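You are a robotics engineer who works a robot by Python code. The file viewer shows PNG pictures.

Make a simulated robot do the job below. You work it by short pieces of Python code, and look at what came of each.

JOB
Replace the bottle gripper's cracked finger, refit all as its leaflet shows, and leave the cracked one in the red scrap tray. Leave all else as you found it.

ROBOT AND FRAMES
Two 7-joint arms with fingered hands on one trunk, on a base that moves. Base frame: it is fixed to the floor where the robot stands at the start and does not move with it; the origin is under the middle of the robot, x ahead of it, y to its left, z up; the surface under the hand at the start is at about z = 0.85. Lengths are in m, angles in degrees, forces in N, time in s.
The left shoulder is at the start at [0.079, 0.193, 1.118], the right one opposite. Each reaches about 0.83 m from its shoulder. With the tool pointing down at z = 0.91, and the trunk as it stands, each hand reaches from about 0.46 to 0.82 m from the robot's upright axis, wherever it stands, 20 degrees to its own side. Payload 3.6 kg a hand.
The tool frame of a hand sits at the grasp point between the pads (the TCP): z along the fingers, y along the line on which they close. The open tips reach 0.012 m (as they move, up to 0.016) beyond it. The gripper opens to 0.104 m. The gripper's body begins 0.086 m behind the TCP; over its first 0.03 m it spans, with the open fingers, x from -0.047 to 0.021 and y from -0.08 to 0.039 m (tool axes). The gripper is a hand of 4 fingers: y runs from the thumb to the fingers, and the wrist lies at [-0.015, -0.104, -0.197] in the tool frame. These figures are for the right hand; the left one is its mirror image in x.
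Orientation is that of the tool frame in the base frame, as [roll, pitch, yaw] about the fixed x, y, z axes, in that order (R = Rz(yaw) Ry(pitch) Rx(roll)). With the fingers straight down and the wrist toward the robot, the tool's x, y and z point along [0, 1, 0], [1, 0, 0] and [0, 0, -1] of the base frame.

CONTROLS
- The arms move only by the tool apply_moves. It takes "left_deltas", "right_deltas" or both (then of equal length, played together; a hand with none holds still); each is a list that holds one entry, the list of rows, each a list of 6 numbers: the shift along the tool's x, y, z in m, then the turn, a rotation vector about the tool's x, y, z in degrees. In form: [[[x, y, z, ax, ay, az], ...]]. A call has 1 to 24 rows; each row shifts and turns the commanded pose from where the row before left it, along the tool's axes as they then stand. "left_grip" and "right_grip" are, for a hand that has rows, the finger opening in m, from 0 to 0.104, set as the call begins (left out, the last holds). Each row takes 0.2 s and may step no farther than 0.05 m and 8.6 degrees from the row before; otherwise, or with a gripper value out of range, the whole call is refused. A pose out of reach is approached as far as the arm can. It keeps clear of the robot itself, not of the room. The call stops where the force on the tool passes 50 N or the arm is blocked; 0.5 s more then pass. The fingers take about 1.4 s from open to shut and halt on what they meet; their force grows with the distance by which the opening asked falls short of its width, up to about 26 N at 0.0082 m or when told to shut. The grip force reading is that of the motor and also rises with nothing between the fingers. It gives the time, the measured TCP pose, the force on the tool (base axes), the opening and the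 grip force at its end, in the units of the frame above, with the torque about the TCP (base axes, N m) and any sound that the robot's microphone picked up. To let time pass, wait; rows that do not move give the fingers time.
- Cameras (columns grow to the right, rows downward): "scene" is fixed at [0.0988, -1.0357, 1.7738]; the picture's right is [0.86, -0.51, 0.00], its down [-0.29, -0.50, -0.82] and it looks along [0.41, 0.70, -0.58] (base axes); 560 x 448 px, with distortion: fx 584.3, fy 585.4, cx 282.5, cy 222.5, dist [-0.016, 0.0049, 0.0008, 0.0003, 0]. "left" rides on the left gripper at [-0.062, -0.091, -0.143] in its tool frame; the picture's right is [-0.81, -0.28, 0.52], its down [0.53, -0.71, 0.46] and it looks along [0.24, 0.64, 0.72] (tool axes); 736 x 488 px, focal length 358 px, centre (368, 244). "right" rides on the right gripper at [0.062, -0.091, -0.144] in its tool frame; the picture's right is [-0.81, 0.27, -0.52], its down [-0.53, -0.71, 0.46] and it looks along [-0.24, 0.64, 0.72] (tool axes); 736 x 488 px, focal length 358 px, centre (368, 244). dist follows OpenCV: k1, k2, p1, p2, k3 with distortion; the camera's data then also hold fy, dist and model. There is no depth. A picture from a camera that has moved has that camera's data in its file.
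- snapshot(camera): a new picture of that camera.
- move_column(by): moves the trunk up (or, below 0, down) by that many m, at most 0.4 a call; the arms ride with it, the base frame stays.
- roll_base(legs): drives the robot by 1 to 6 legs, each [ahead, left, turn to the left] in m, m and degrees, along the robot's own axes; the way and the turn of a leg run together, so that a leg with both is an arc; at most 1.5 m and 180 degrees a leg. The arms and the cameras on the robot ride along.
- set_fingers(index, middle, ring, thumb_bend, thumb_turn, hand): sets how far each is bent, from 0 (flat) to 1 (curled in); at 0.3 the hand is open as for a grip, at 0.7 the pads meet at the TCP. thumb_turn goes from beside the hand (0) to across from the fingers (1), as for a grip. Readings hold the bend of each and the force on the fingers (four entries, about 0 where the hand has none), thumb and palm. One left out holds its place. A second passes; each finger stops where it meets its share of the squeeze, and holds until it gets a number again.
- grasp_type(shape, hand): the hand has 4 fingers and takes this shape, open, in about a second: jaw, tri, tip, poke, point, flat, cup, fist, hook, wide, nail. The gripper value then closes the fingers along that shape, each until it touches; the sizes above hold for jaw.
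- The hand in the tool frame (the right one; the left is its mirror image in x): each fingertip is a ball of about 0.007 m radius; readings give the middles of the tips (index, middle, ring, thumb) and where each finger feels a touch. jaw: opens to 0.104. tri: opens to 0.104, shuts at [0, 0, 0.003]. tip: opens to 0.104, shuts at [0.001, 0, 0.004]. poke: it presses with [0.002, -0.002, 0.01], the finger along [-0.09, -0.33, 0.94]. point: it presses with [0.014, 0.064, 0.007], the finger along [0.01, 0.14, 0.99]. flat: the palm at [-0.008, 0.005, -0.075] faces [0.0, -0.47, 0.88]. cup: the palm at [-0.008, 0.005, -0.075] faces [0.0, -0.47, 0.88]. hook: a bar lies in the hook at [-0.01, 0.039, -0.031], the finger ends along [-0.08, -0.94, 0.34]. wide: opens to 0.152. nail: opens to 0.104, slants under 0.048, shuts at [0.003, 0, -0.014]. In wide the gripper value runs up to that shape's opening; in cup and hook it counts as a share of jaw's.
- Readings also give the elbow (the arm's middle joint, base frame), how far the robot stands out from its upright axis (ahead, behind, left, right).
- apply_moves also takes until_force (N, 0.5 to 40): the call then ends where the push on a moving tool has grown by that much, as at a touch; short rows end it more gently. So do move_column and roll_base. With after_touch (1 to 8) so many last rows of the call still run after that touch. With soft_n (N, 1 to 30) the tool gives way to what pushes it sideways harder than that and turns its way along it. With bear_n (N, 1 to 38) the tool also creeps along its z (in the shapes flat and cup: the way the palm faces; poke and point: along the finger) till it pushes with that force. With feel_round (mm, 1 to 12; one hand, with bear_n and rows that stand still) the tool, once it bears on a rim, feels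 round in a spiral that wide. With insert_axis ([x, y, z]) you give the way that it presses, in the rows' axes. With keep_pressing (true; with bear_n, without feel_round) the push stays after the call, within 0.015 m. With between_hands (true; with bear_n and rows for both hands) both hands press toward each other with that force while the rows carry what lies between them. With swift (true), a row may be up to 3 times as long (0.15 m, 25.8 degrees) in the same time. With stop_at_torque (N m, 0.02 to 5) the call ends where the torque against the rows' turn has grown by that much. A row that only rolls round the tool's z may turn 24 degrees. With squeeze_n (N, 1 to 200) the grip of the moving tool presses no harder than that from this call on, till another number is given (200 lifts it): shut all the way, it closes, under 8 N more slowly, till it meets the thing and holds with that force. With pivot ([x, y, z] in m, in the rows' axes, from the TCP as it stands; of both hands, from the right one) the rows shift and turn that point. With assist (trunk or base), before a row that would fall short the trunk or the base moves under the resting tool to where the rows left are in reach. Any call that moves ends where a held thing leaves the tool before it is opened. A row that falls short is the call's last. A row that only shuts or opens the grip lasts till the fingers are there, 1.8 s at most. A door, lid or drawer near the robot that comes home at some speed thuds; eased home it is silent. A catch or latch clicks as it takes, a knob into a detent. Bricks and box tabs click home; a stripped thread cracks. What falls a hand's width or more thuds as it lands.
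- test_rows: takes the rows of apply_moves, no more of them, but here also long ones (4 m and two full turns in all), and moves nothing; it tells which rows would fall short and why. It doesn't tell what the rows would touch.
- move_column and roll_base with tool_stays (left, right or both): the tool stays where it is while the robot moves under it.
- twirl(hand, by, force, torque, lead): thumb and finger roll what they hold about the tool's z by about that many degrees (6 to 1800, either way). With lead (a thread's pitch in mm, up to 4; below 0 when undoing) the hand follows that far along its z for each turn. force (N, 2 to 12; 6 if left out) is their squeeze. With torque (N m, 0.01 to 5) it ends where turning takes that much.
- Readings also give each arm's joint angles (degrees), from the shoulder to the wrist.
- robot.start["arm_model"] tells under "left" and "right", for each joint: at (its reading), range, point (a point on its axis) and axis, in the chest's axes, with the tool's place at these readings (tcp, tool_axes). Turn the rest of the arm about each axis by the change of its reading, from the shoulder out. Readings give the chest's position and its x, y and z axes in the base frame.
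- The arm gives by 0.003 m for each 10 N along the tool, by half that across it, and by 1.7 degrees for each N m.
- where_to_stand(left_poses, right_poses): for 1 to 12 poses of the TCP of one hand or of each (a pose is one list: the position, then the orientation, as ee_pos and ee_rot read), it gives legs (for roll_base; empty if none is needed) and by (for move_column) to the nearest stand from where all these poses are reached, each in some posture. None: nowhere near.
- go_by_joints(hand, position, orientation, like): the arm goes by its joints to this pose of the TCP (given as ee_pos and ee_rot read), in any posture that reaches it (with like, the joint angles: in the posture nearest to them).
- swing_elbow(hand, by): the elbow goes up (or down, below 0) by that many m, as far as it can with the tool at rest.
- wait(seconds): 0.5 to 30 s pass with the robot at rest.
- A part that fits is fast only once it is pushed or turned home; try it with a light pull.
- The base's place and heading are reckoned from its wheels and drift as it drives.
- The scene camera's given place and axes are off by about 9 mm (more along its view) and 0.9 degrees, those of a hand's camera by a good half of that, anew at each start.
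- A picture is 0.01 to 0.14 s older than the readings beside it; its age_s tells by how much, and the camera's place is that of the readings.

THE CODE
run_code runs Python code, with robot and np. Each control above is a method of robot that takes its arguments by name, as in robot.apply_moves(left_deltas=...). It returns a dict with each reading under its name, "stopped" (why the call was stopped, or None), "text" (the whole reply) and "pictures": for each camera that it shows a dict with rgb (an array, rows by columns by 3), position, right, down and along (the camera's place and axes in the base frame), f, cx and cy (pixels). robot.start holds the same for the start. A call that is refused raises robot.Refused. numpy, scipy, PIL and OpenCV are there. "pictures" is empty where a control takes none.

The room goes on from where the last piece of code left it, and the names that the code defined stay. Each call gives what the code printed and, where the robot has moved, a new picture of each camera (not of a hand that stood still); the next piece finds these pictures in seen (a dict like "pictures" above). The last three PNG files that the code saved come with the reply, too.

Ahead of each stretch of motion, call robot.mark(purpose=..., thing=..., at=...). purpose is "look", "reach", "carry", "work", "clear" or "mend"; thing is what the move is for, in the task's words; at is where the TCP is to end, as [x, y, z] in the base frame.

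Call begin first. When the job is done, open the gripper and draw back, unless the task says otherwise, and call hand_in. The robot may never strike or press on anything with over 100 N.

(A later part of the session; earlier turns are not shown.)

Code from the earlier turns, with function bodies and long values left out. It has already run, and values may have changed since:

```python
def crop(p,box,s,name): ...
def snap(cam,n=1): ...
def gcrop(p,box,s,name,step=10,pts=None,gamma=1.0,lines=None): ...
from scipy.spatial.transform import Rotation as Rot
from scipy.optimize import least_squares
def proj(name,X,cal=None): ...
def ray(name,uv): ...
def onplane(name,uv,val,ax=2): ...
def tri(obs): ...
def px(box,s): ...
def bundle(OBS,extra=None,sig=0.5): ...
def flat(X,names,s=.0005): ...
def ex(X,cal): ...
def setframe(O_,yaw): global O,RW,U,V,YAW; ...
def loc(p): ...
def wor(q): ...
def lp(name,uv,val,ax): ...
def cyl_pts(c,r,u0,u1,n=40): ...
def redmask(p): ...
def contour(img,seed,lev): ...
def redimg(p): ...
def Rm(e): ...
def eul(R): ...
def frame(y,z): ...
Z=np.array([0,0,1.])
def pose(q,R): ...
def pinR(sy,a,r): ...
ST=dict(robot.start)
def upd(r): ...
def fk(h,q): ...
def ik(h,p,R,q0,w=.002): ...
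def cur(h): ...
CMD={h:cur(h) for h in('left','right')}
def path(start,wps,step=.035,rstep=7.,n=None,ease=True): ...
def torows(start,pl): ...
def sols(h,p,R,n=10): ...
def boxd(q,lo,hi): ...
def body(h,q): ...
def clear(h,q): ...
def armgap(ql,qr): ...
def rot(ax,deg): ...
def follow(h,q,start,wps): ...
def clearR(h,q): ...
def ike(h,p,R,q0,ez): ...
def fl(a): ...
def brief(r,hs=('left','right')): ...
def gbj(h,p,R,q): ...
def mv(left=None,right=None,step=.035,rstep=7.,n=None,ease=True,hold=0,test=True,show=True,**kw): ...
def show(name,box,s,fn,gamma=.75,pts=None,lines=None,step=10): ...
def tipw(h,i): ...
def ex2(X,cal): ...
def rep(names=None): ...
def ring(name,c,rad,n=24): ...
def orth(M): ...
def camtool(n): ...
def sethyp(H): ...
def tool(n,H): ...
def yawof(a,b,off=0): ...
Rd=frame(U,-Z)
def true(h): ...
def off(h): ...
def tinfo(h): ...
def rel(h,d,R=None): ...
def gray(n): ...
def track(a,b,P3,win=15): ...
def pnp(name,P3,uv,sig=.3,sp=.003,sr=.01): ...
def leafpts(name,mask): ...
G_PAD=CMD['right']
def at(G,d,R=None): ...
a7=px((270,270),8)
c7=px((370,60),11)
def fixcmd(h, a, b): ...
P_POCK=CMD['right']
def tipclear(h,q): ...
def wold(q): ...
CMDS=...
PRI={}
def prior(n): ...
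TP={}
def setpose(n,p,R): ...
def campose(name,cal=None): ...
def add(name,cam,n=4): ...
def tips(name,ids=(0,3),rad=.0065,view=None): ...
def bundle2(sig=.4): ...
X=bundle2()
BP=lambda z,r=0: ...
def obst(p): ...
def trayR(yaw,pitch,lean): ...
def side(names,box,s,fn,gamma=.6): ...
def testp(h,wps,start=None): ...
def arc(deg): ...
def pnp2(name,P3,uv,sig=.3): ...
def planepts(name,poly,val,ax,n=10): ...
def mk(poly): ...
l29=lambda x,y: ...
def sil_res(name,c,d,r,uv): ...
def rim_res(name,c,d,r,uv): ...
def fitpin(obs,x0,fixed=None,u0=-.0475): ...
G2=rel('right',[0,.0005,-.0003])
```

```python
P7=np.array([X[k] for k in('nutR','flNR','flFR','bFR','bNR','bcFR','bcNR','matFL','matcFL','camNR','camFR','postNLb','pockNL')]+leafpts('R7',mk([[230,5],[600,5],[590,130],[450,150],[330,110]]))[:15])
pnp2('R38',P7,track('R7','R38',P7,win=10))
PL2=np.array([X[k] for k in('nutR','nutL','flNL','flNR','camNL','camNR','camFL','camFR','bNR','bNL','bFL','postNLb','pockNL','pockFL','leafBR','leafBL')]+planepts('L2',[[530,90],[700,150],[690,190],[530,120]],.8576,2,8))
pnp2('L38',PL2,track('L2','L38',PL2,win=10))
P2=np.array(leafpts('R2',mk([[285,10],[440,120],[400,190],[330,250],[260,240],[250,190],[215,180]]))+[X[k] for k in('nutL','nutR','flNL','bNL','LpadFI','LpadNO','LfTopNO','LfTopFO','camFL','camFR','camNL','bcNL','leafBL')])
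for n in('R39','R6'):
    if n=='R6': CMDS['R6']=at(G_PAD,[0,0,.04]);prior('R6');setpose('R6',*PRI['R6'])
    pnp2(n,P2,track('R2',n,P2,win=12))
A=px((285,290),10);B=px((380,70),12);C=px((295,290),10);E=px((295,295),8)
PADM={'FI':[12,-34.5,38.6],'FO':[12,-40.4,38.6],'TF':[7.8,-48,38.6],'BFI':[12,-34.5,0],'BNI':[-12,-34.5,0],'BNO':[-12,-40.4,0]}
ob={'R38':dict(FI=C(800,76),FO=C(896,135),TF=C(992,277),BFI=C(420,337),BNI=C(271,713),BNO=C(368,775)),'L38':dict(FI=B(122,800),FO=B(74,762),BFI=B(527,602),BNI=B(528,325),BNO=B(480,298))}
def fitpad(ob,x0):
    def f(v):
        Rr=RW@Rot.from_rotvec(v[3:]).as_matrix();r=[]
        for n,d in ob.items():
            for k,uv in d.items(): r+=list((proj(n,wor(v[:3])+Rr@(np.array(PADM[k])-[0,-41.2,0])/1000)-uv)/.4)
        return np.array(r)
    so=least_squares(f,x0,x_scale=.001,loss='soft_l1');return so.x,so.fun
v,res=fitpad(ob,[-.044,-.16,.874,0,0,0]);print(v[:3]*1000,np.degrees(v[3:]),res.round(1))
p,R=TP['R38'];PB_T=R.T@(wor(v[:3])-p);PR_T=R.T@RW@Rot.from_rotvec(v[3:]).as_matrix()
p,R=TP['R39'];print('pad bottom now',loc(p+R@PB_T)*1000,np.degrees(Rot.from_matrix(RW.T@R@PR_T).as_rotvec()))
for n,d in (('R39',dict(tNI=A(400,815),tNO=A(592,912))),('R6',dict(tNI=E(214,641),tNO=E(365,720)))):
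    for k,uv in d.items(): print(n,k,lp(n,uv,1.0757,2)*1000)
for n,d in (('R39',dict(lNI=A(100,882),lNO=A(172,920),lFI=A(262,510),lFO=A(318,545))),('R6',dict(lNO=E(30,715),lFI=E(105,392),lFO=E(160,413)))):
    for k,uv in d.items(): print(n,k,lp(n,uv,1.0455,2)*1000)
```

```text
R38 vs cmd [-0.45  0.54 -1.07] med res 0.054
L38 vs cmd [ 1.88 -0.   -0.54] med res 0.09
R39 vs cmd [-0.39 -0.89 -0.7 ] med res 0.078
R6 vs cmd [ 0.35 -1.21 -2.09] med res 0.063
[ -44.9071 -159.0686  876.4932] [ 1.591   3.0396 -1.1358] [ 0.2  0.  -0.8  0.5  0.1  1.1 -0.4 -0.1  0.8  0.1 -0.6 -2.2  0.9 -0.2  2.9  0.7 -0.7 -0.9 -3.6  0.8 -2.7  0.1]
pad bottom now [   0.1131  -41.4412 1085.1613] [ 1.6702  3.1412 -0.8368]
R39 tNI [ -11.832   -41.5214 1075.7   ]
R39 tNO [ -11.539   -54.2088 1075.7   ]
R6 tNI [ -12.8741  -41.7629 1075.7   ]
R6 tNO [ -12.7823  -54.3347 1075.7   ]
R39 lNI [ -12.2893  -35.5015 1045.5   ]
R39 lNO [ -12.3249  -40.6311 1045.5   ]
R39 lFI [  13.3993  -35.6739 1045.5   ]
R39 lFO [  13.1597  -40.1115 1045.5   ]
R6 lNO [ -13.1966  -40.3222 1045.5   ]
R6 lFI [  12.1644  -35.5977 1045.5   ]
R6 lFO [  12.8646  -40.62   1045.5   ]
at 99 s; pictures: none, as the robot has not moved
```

```python
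ob7={'R7':dict(FI=a7(803,270),FO=a7(884,316),TF=a7(963,410),BFI=a7(503,440),BNI=a7(390,750),BNO=a7(458,793)),'L7':dict(FI=c7(325,845),FO=c7(283,822),BFI=c7(694,690),BNI=c7(697,432),BNO=c7(650,410))}
for nm,o_ in (('first',ob7),('now',ob)):
    a,b=list(o_)
    print(nm,{k:(loc(tri({a:o_[a][k],b:o_[b][k]}))*1000).round(1).tolist() for k in o_[b]})
    v_,res=fitpad(o_,[-.044,-.16,.874,0,0,0]);print(v_[:3]*1000,np.degrees(v_[3:]),res.round(1))
    if nm=='first':
        p,R=TP['R7'];b_=R.T@(wor(v_[:3])-p);p,R=TP['R6'];print('first pad bottom at R6',loc(p+R@b_)*1000)
```

```text
first {'FI': [-34.0, -153.4, 912.7], 'FO': [-33.8, -159.4, 913.1], 'BFI': [-33.4, -151.7, 873.6], 'BNI': [-57.1, -152.8, 872.8], 'BNO': [-57.7, -157.9, 873.9]}
[ -45.3101 -158.5766  873.5758] [3.3157 0.3169 1.5441] [ 1.7  0.  -0.6  0.  -0.8  6.6 -0.2  0.2 -0.5  1.2  1.  -0.1  0.1  1.9  1.8  0.5 -0.3  0.5 -1.5  1.9  0.2  1. ]
first pad bottom at R6 [   0.0453  -40.9818 1084.8083]
now {'FI': [-31.2, -153.4, 915.2], 'FO': [-32.0, -159.0, 916.0], 'BFI': [-32.3, -152.8, 875.5], 'BNI': [-56.0, -152.7, 875.3], 'BNO': [-56.2, -158.9, 875.3]}
[ -44.9071 -159.0686  876.4932] [ 1.591   3.0396 -1.1358] [ 0.2  0.  -0.8  0.5  0.1  1.1 -0.4 -0.1  0.8  0.1 -0.6 -2.2  0.9 -0.2  2.9  0.7 -0.7 -0.9 -3.6  0.8 -2.7  0.1]
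at 99 s; pictures: none, as the robot has not moved
```

```python
a=rel('right',[.0004,.0005,0])
robot.mark(purpose='work',thing='pad',at=fl(at(a,[0,0,-.039])[0]))
r=mv(right=[at(a,[0,0,-.004]),at(a,[0,0,-.012]),at(a,[-.0003,.0003,-.0405])],n=10,ease=False,until_force=4)
if r['stopped']: fixcmd('right',a,CMD['right'])
print('down',(a[0]-CMD['right'][0])[2],(a[0]-cur('right')[0])[2])
add('R40','right',6);add('S40','scene',6)
side(['R5','R40'],(300,290,400,390),8,'a.png',gamma=.8);side(['S5','S40'],(248,200,288,250),18,'b.png',gamma=.8)
```

```text
t 101.6 stopped None
right loc [   1.2  -37.4 1082.2] err [ 0.1 -1.   1.5] [-0.2  -0.3  -0.17] F [-0.6 -0.5  3.1] M [ 0.02 -0.01 -0.02] w 0.0212 gf 16.7 [14.7, 0.0, 0.0, 0.0, 15.1, 0.0]
   tips [[0.3, 16.9, 2.9], [-8.8, -3.0, -58.0], [-24.8, -3.8, -66.0], [-0.2, -15.6, 2.8]] q [143.7, 56.0, -88.3, 108.3, 81.2, -79.4, 47.2] elb [0.2616, -0.4356, 1.1949]
  > right_touch: [[-0.0002, 0.0121, 0.0035], -, -, [0.0001, -0.0107, 0.003]]
  > right joints allow a turn about the tool's z of: [140.0, -120.0]
down 0.040500000000000425 0.038975786107481536
at 102 s; pictures: scene, right, a.png, b.png
```

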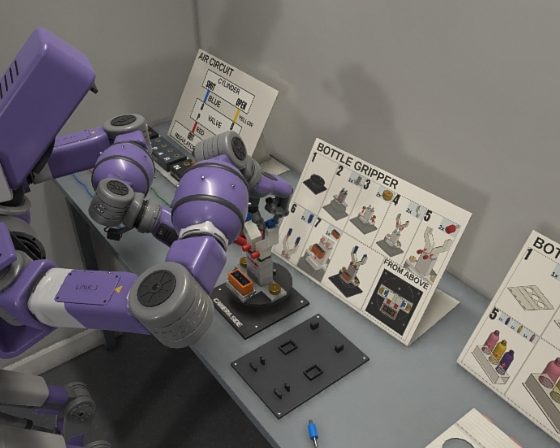

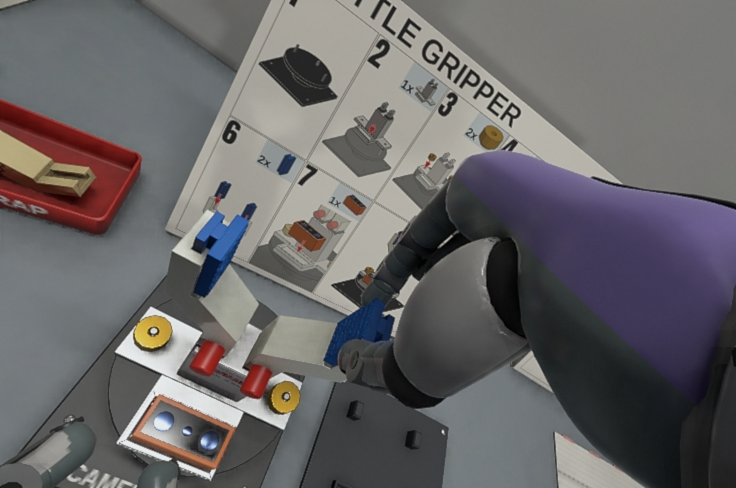

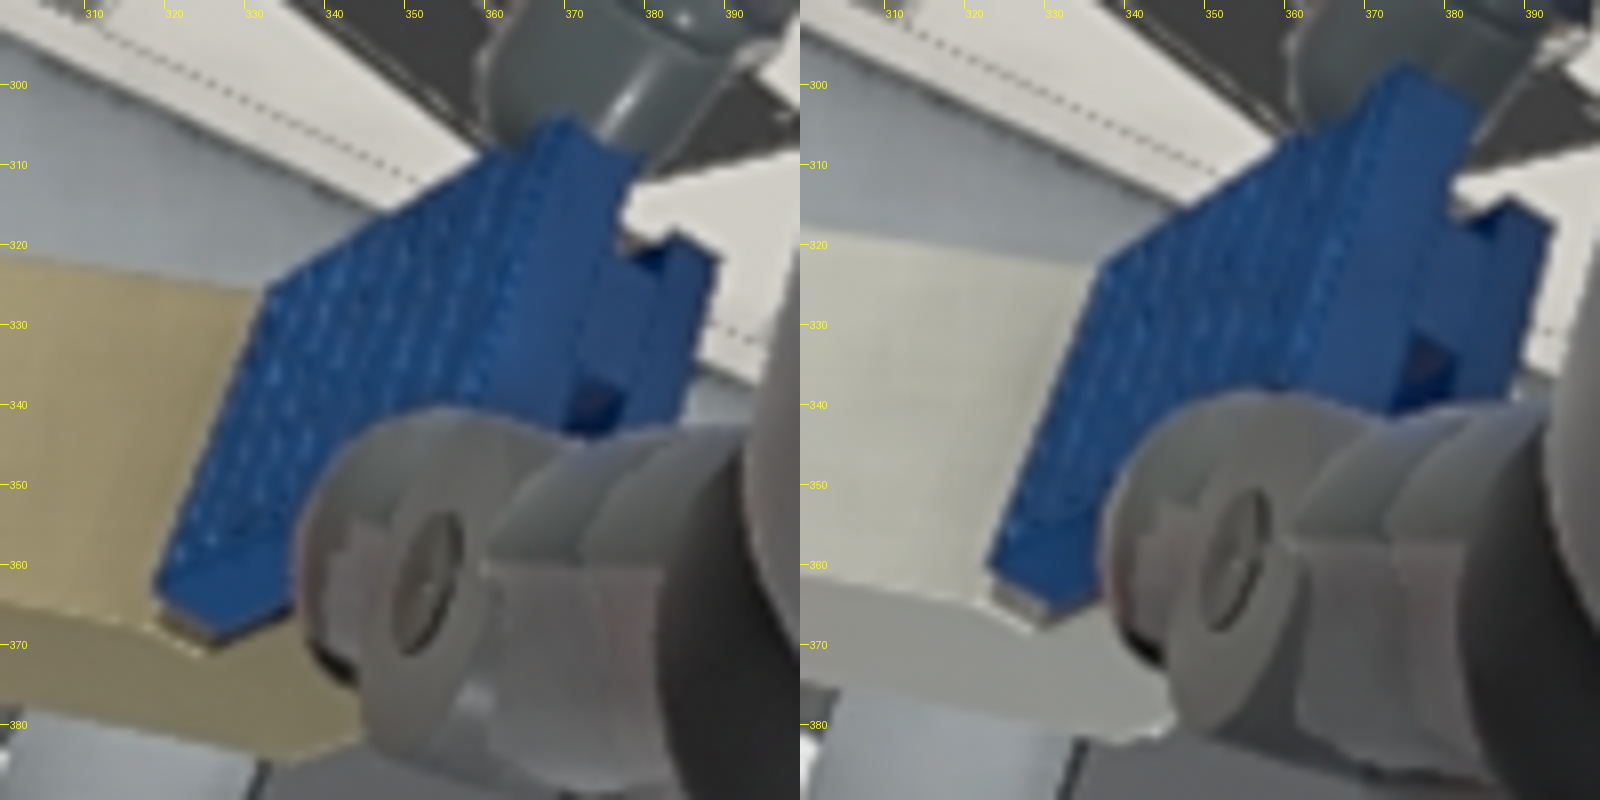

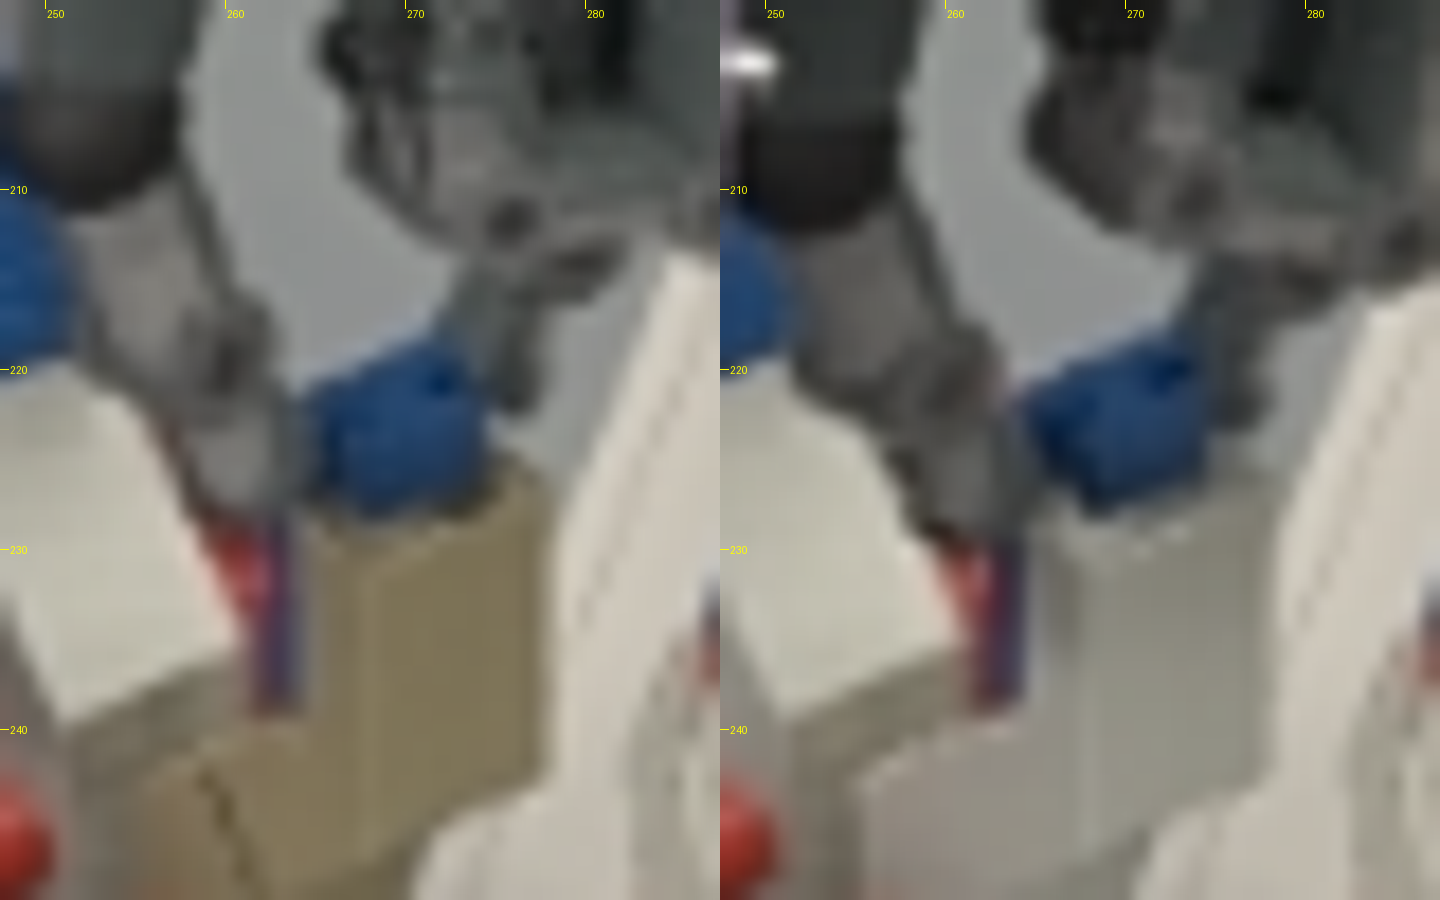

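```python
a=CMD['right']
r=mv(right=[at(a,[0,0,-.002])],n=1,hold=2)
robot.mark(purpose='clear',thing='pad',at=fl(wold([0,-.037,1.115])))
r=mv(right=[at(a,[0,0,.001])],n=1,hold=2,right_grip=.04,show=False)
r=mv(right=[(wor([-.001,-.038,1.116]),Rd)],n=3,hold=1)
add('R41','right',8);add('S41','scene',8)
pnp2('R41',P2,track('R2','R41',P2,win=12))
side(['R3','R41'],(220,295,370,405),5.3,'a.png',gamma=.8);side(['S1','S41'],(225,195,295,300),11,'b.png',gamma=.8)
```

```text
t 105.4 stopped None
right loc [   1.2  -36.9 1080.4] err [ 0.1 -0.5  1.7] [ 0.1  -0.4  -0.07] F [-0.7 -0.2  4.6] M [-0.   -0.01 -0.02] w 0.0209 gf 16.7 [16.0, 0.1, 0.0, 0.1, 16.7, 0.1]
   tips [[0.3, 16.9, 2.9], [-8.8, -3.0, -58.0], [-24.8, -3.8, -66.0], [0.0, -15.9, 2.4]] q [143.5, 56.2, -88.3, 108.6, 81.0, -79.2, 47.3] elb [0.2605, -0.4349, 1.1983]
  > right_touch: [[-0.0006, 0.0138, 0.0031], -, -, [0.0006, -0.0103, 0.0023]]
  > right joints allow a turn about the tool's z of: [140.0, -120.0]
t 107.6 stopped None
right loc [   1.3  -37.8 1113.9] err [ 2.3  0.2 -2.1] [-0.1  -0.1  -0.07] F [ 0.1  0.7 -0.2] M [-0.02  0.   -0.02] w 0.041 gf 0.0 [0.0, 0.0, 0.0, 0.1, 0.0, 0.0]
   tips [[0.2, 26.4, 4.4], [-8.5, -4.1, -46.2], [-25.7, -6.7, -55.2], [-0.4, -27.3, 2.9]] q [147.1, 54.5, -87.3, 105.0, 84.6, -82.3, 44.9] elb [0.2627, -0.4309, 1.2105]
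  > right joints allow a turn about the tool's z of: [130.0, -110.0]
R41 vs cmd [ 0.56 -1.66 -1.63] med res 0.072
at 108 s; pictures: scene, right, a.png, b.png
```

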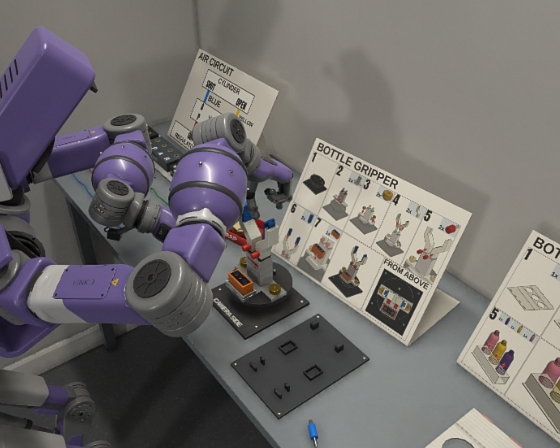

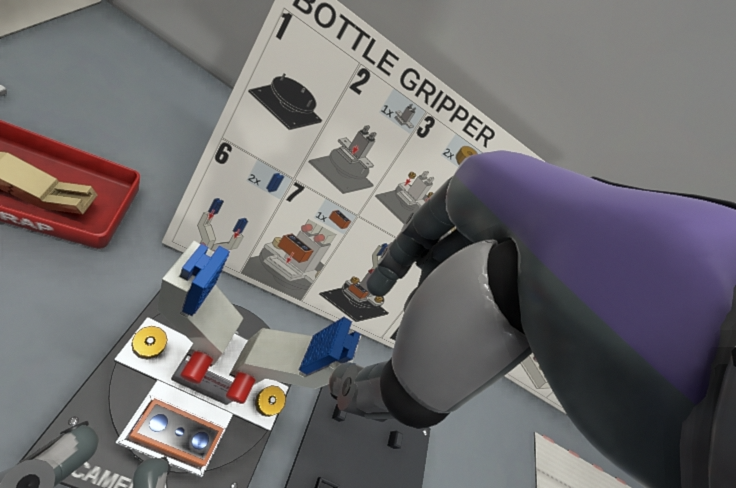

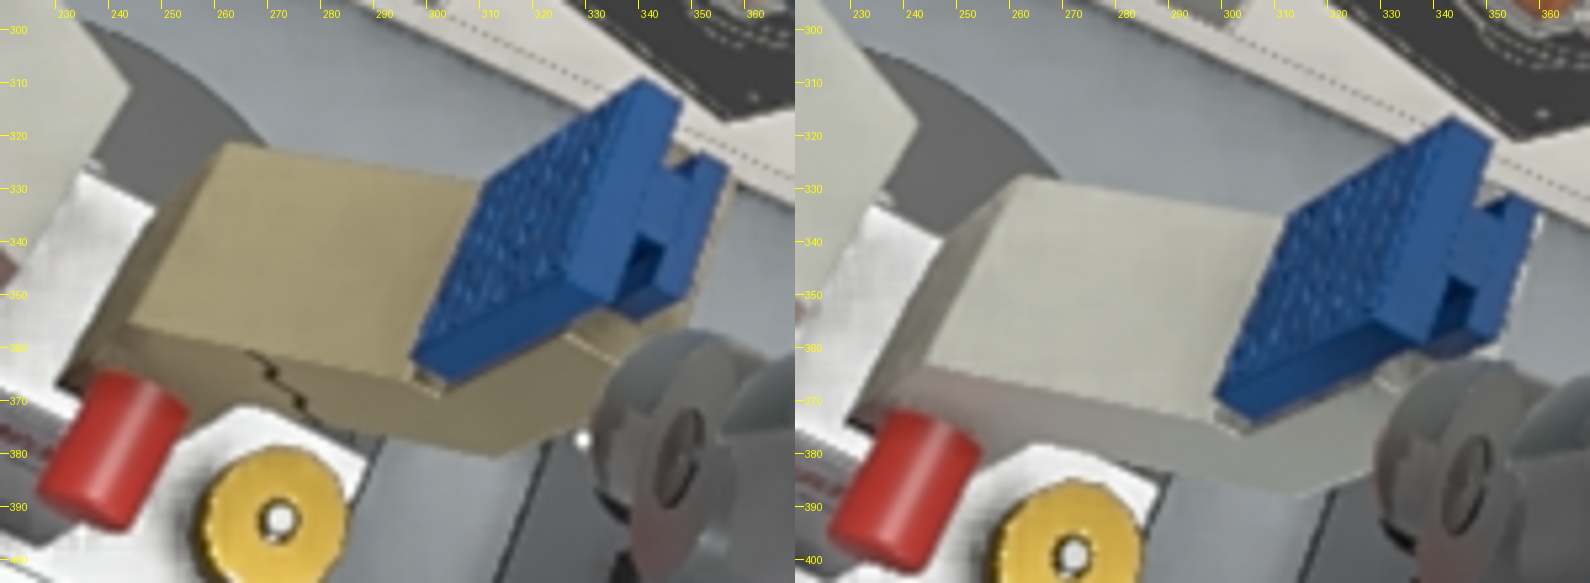

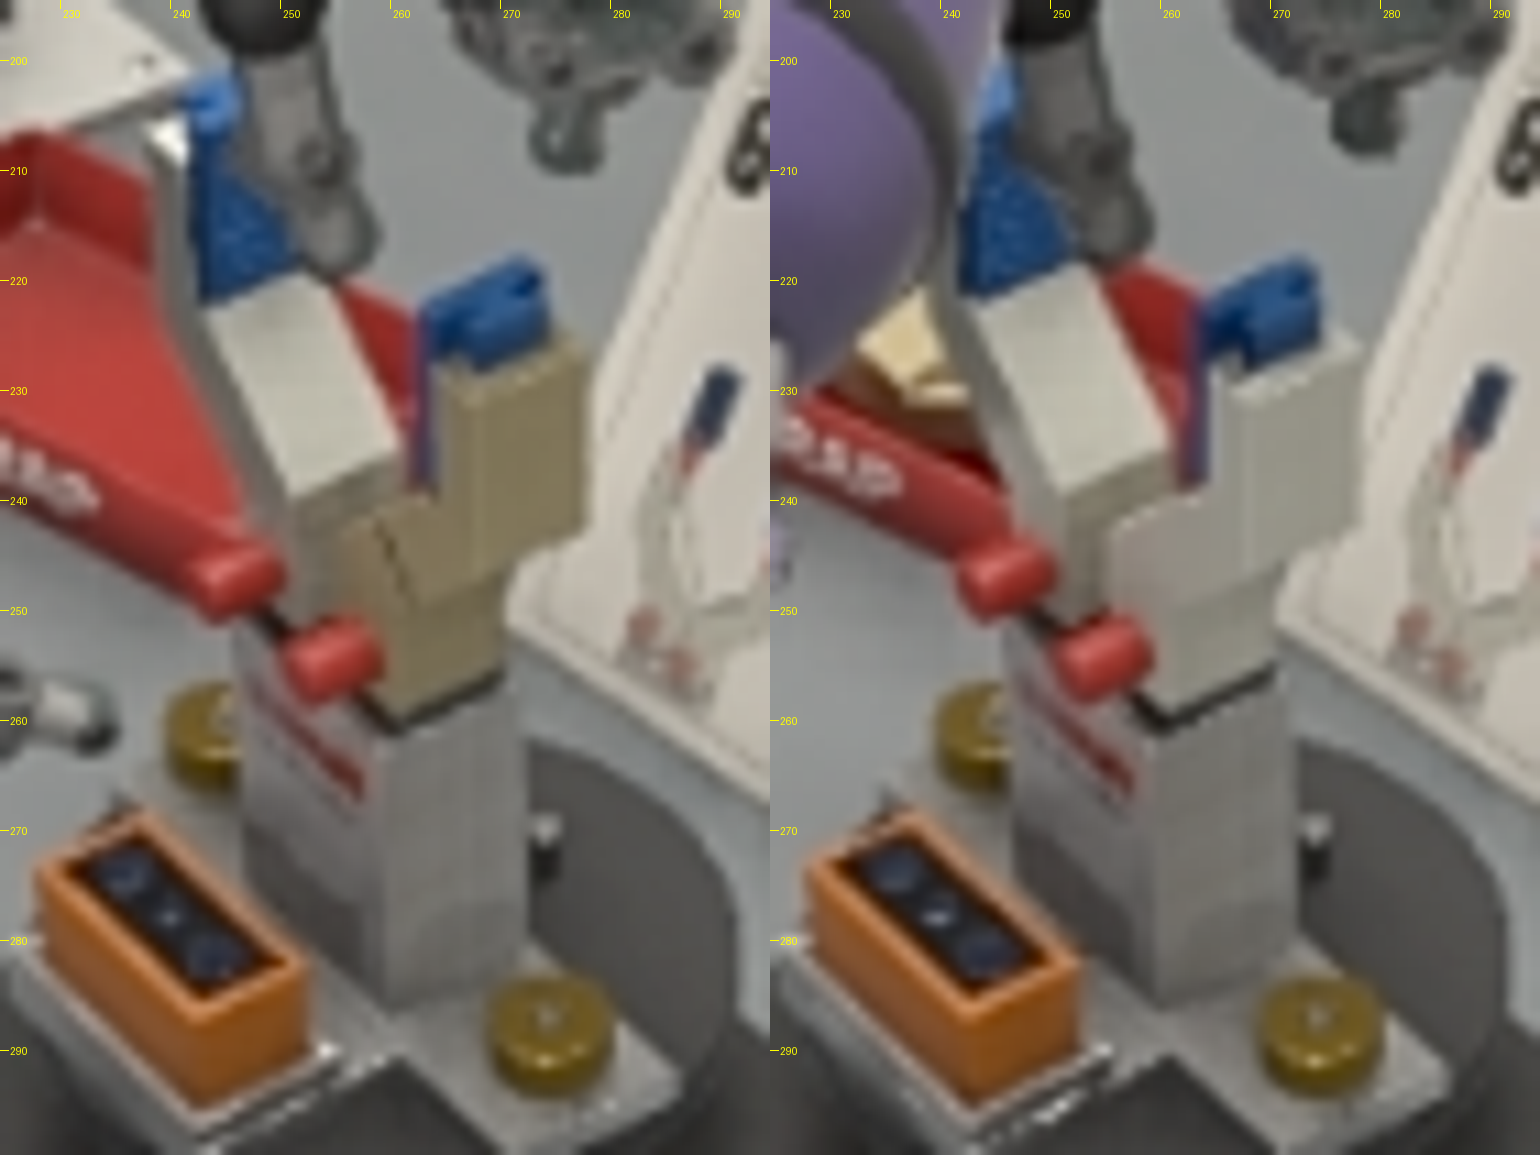

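```python
FR_=(wor([-.11,-.24,1.18]),Rd);FL_=(wor([-.135,.085,1.07]),rot(Z,-25)@pinR(-1,25,15))
q,e=ike('left',*FL_,np.array(ST['left_joint angles']),1.15);print(np.round(q),clear('left',q))
robot.mark(purpose='clear',thing='bottle gripper',at=fl(FR_[0]))
r=mv(right=[(wor([-.02,-.075,1.15]),Rd),FR_],left=[FL_],n=9,hold=1,left_grip=.104,right_grip=.104)
add('S42','scene',8);add('R42','right',6);add('L42','left',4)
side(['S0','S42'],(40,120,400,448),2.3,'a.png',gamma=.9)
show('R42',(0,0,330,330),4,'b.png',gamma=.8)
for n,uv in dict(NR=(97,239),FR=(139,176)).items(): print(n,loc(onplane('R3',(97,238) if n=='NR' else (138,177),.879))*1000,loc(onplane('R41',(98,236) if n=='NR' else (137,174),.879))*1000)
side(['R3','R41'],(0,110,170,260),4.5,'c.png',gamma=.8)
```

```text
[126.  24. -76. 142.  48. -74. -15.] {'fix': 0.17, 'bot': 0.154, 'tab': 0.226, 'leaf': 0.379}
t 110.1 stopped None
left loc [-132.7   85.5 1072.2] err [2.3 0.5 2.2] [-0.08 -0.07 -0.01] F [-0.2 -0.2  0.1] M [ 0.06 -0.01  0.03] w 0.0921 gf 0.0 [0.1, 0.0, 0.0, 0.0, 0.0, 0.1]
   tips [[0.1, 57.4, 2.0], [7.3, -3.0, -47.9], [25.1, -7.8, -54.9], [-0.6, -59.9, 2.1]] q [124.8, 24.0, -74.5, 142.1, 48.1, -74.1, -15.9] elb [0.3766, 0.2949, 1.144]
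right loc [-108.7 -240.8 1180.4] err [ 1.3 -0.8  0.4] [-0.   -0.2  -0.07] F [ 0.1  0.4 -0.2] M [ 0.01 -0.01  0.02] w 0.1002 gf 0.0 [0.0, 0.0, 0.0, 0.1, 0.0, 0.1]
   tips [[-0.4, 54.2, 3.6], [-8.5, -4.1, -46.2], [-25.7, -6.7, -55.2], [0.4, -58.5, 1.6]] q [150.8, 77.3, -74.2, 93.5, 92.8, -97.3, 11.0] elb [0.1593, -0.4889, 1.1714]
  > left joints allow a turn about the tool's z of: [140.0, 0.0]
  > right joints allow a turn about the tool's z of: [60.0, -70.0]
NR [ 65.1939 153.2746 879.    ] [ 73.2435 155.1523 879.    ]
FR [146.9631 171.6469 879.    ] [155.717  175.8003 879.    ]
at 111 s; pictures: scene, right, left, a.png, b.png, c.png
```

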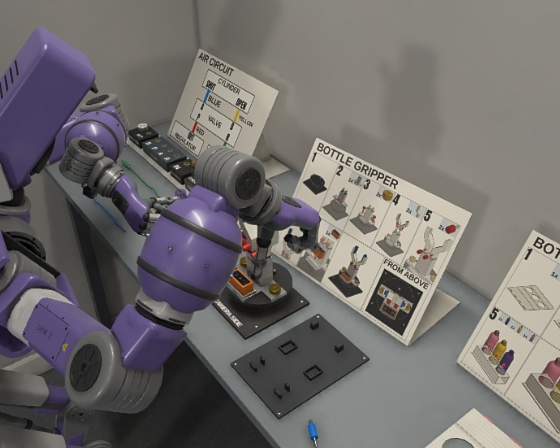

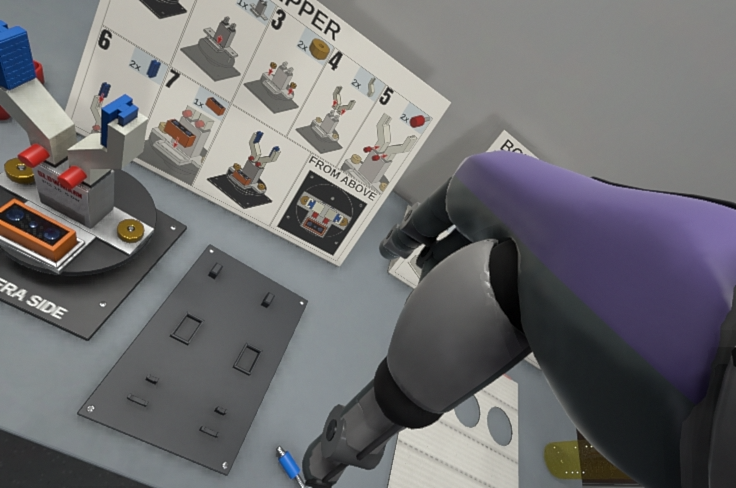

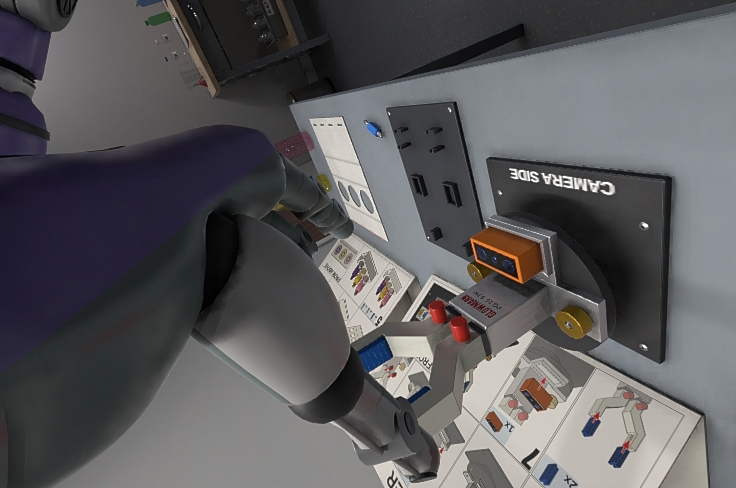

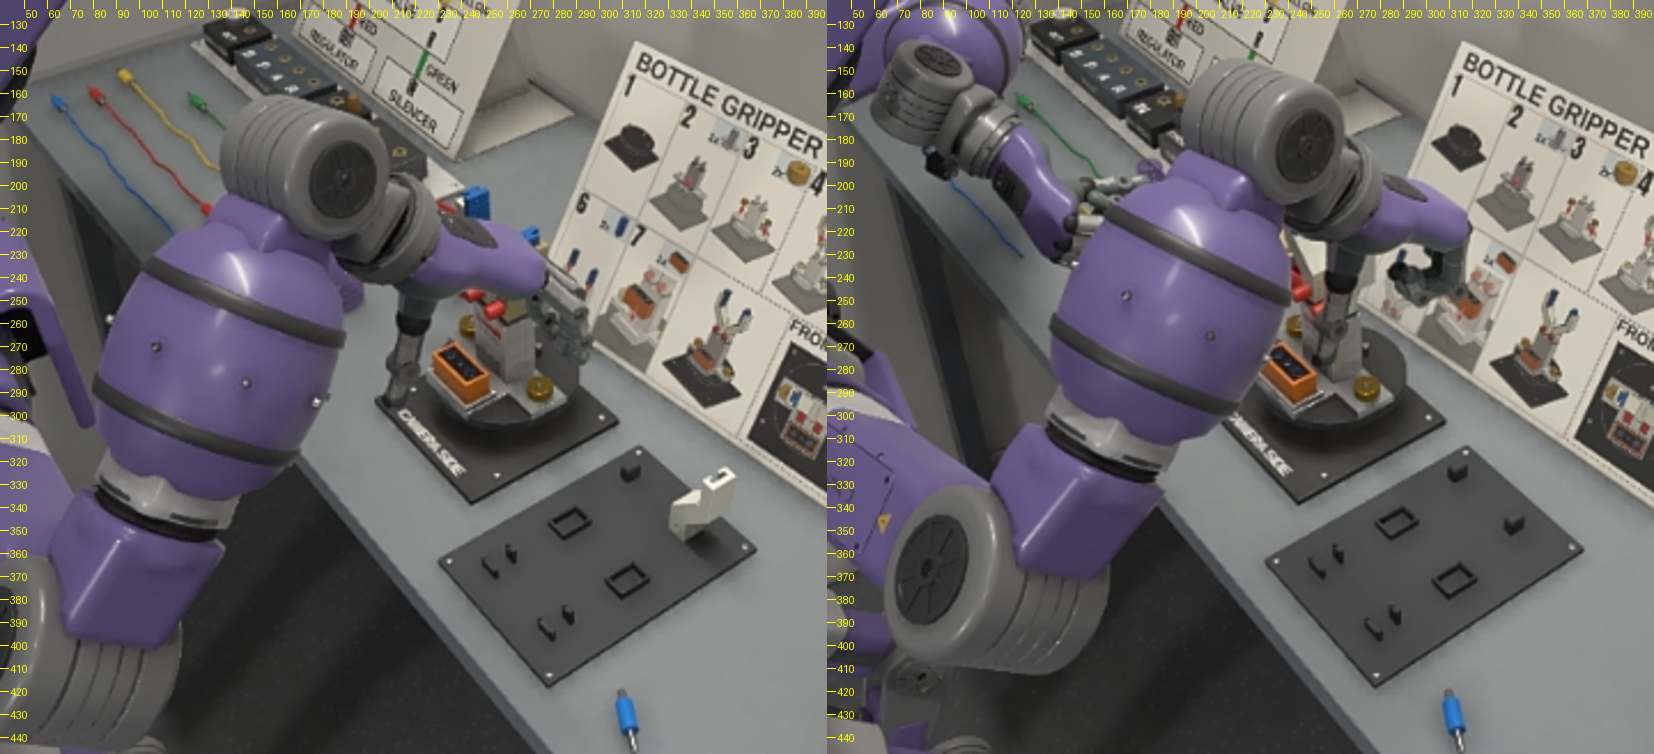

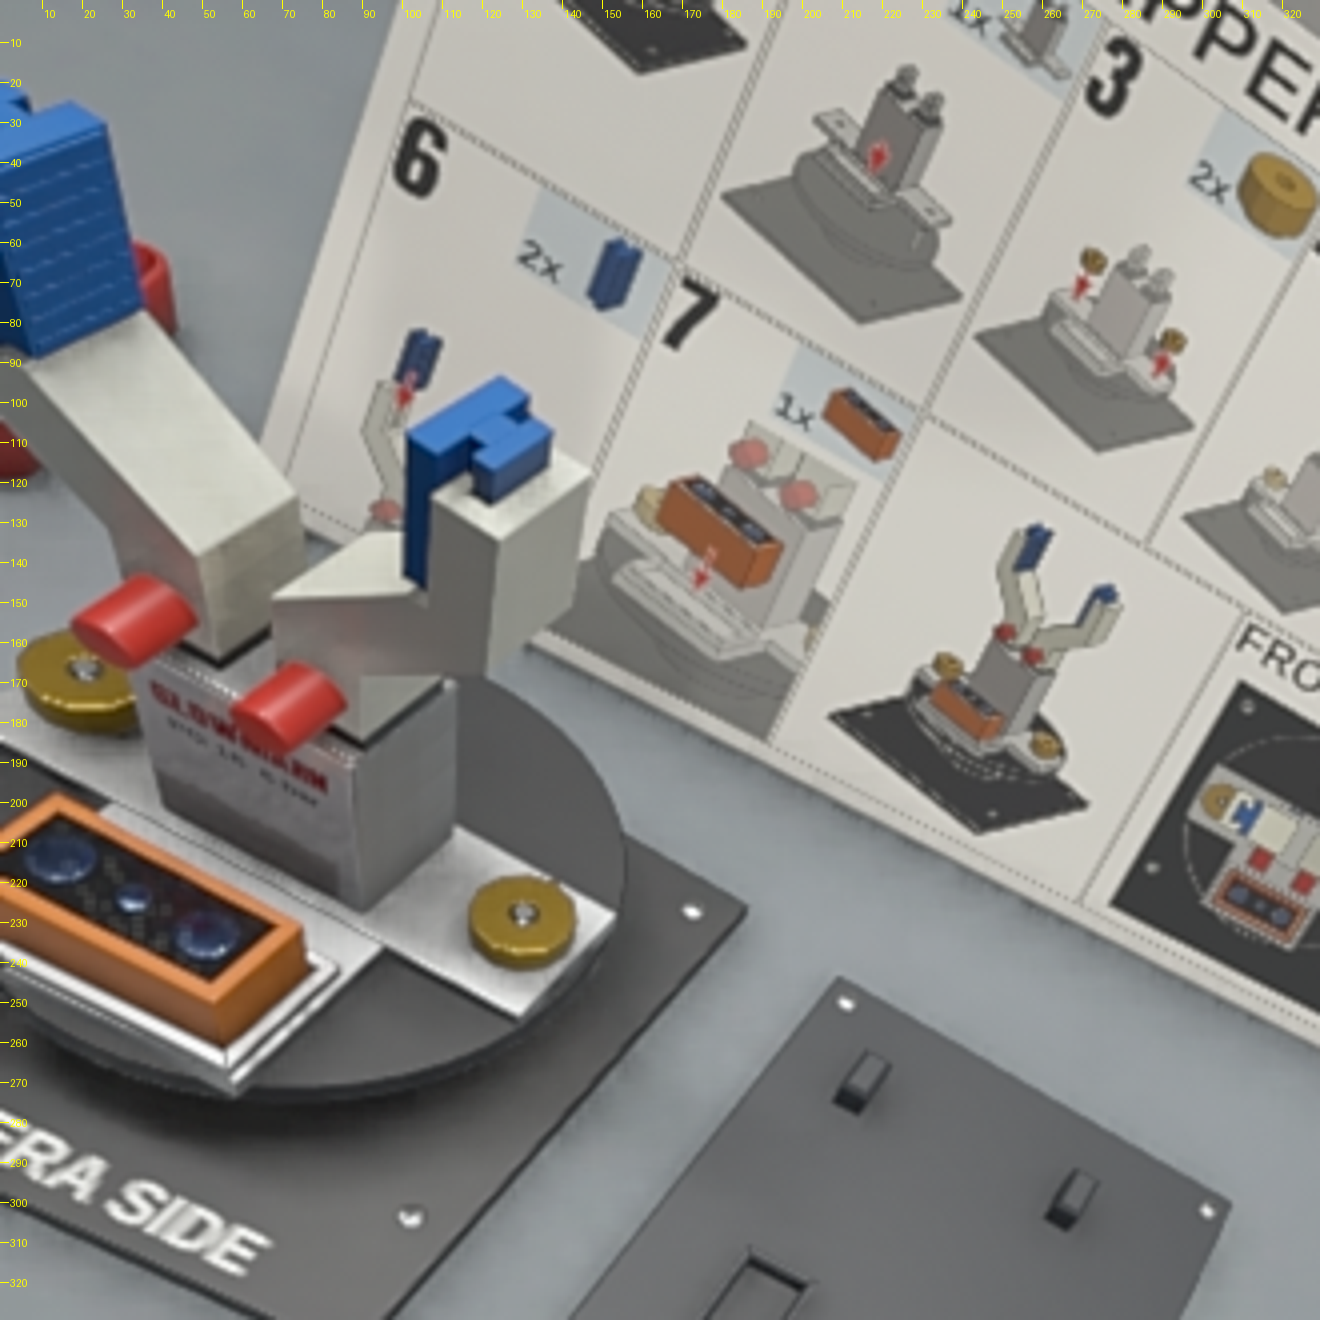

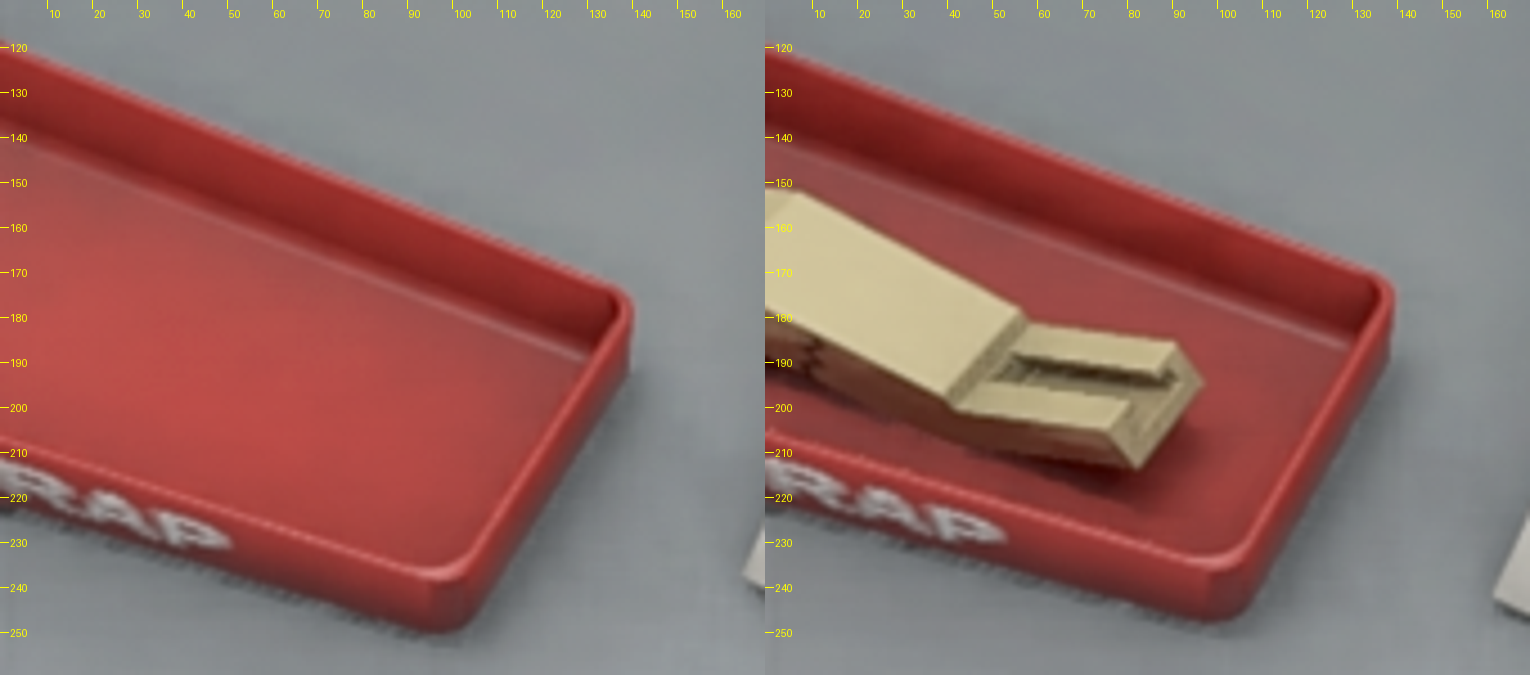

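Request:
hand_in()

```text
Handed in.
```

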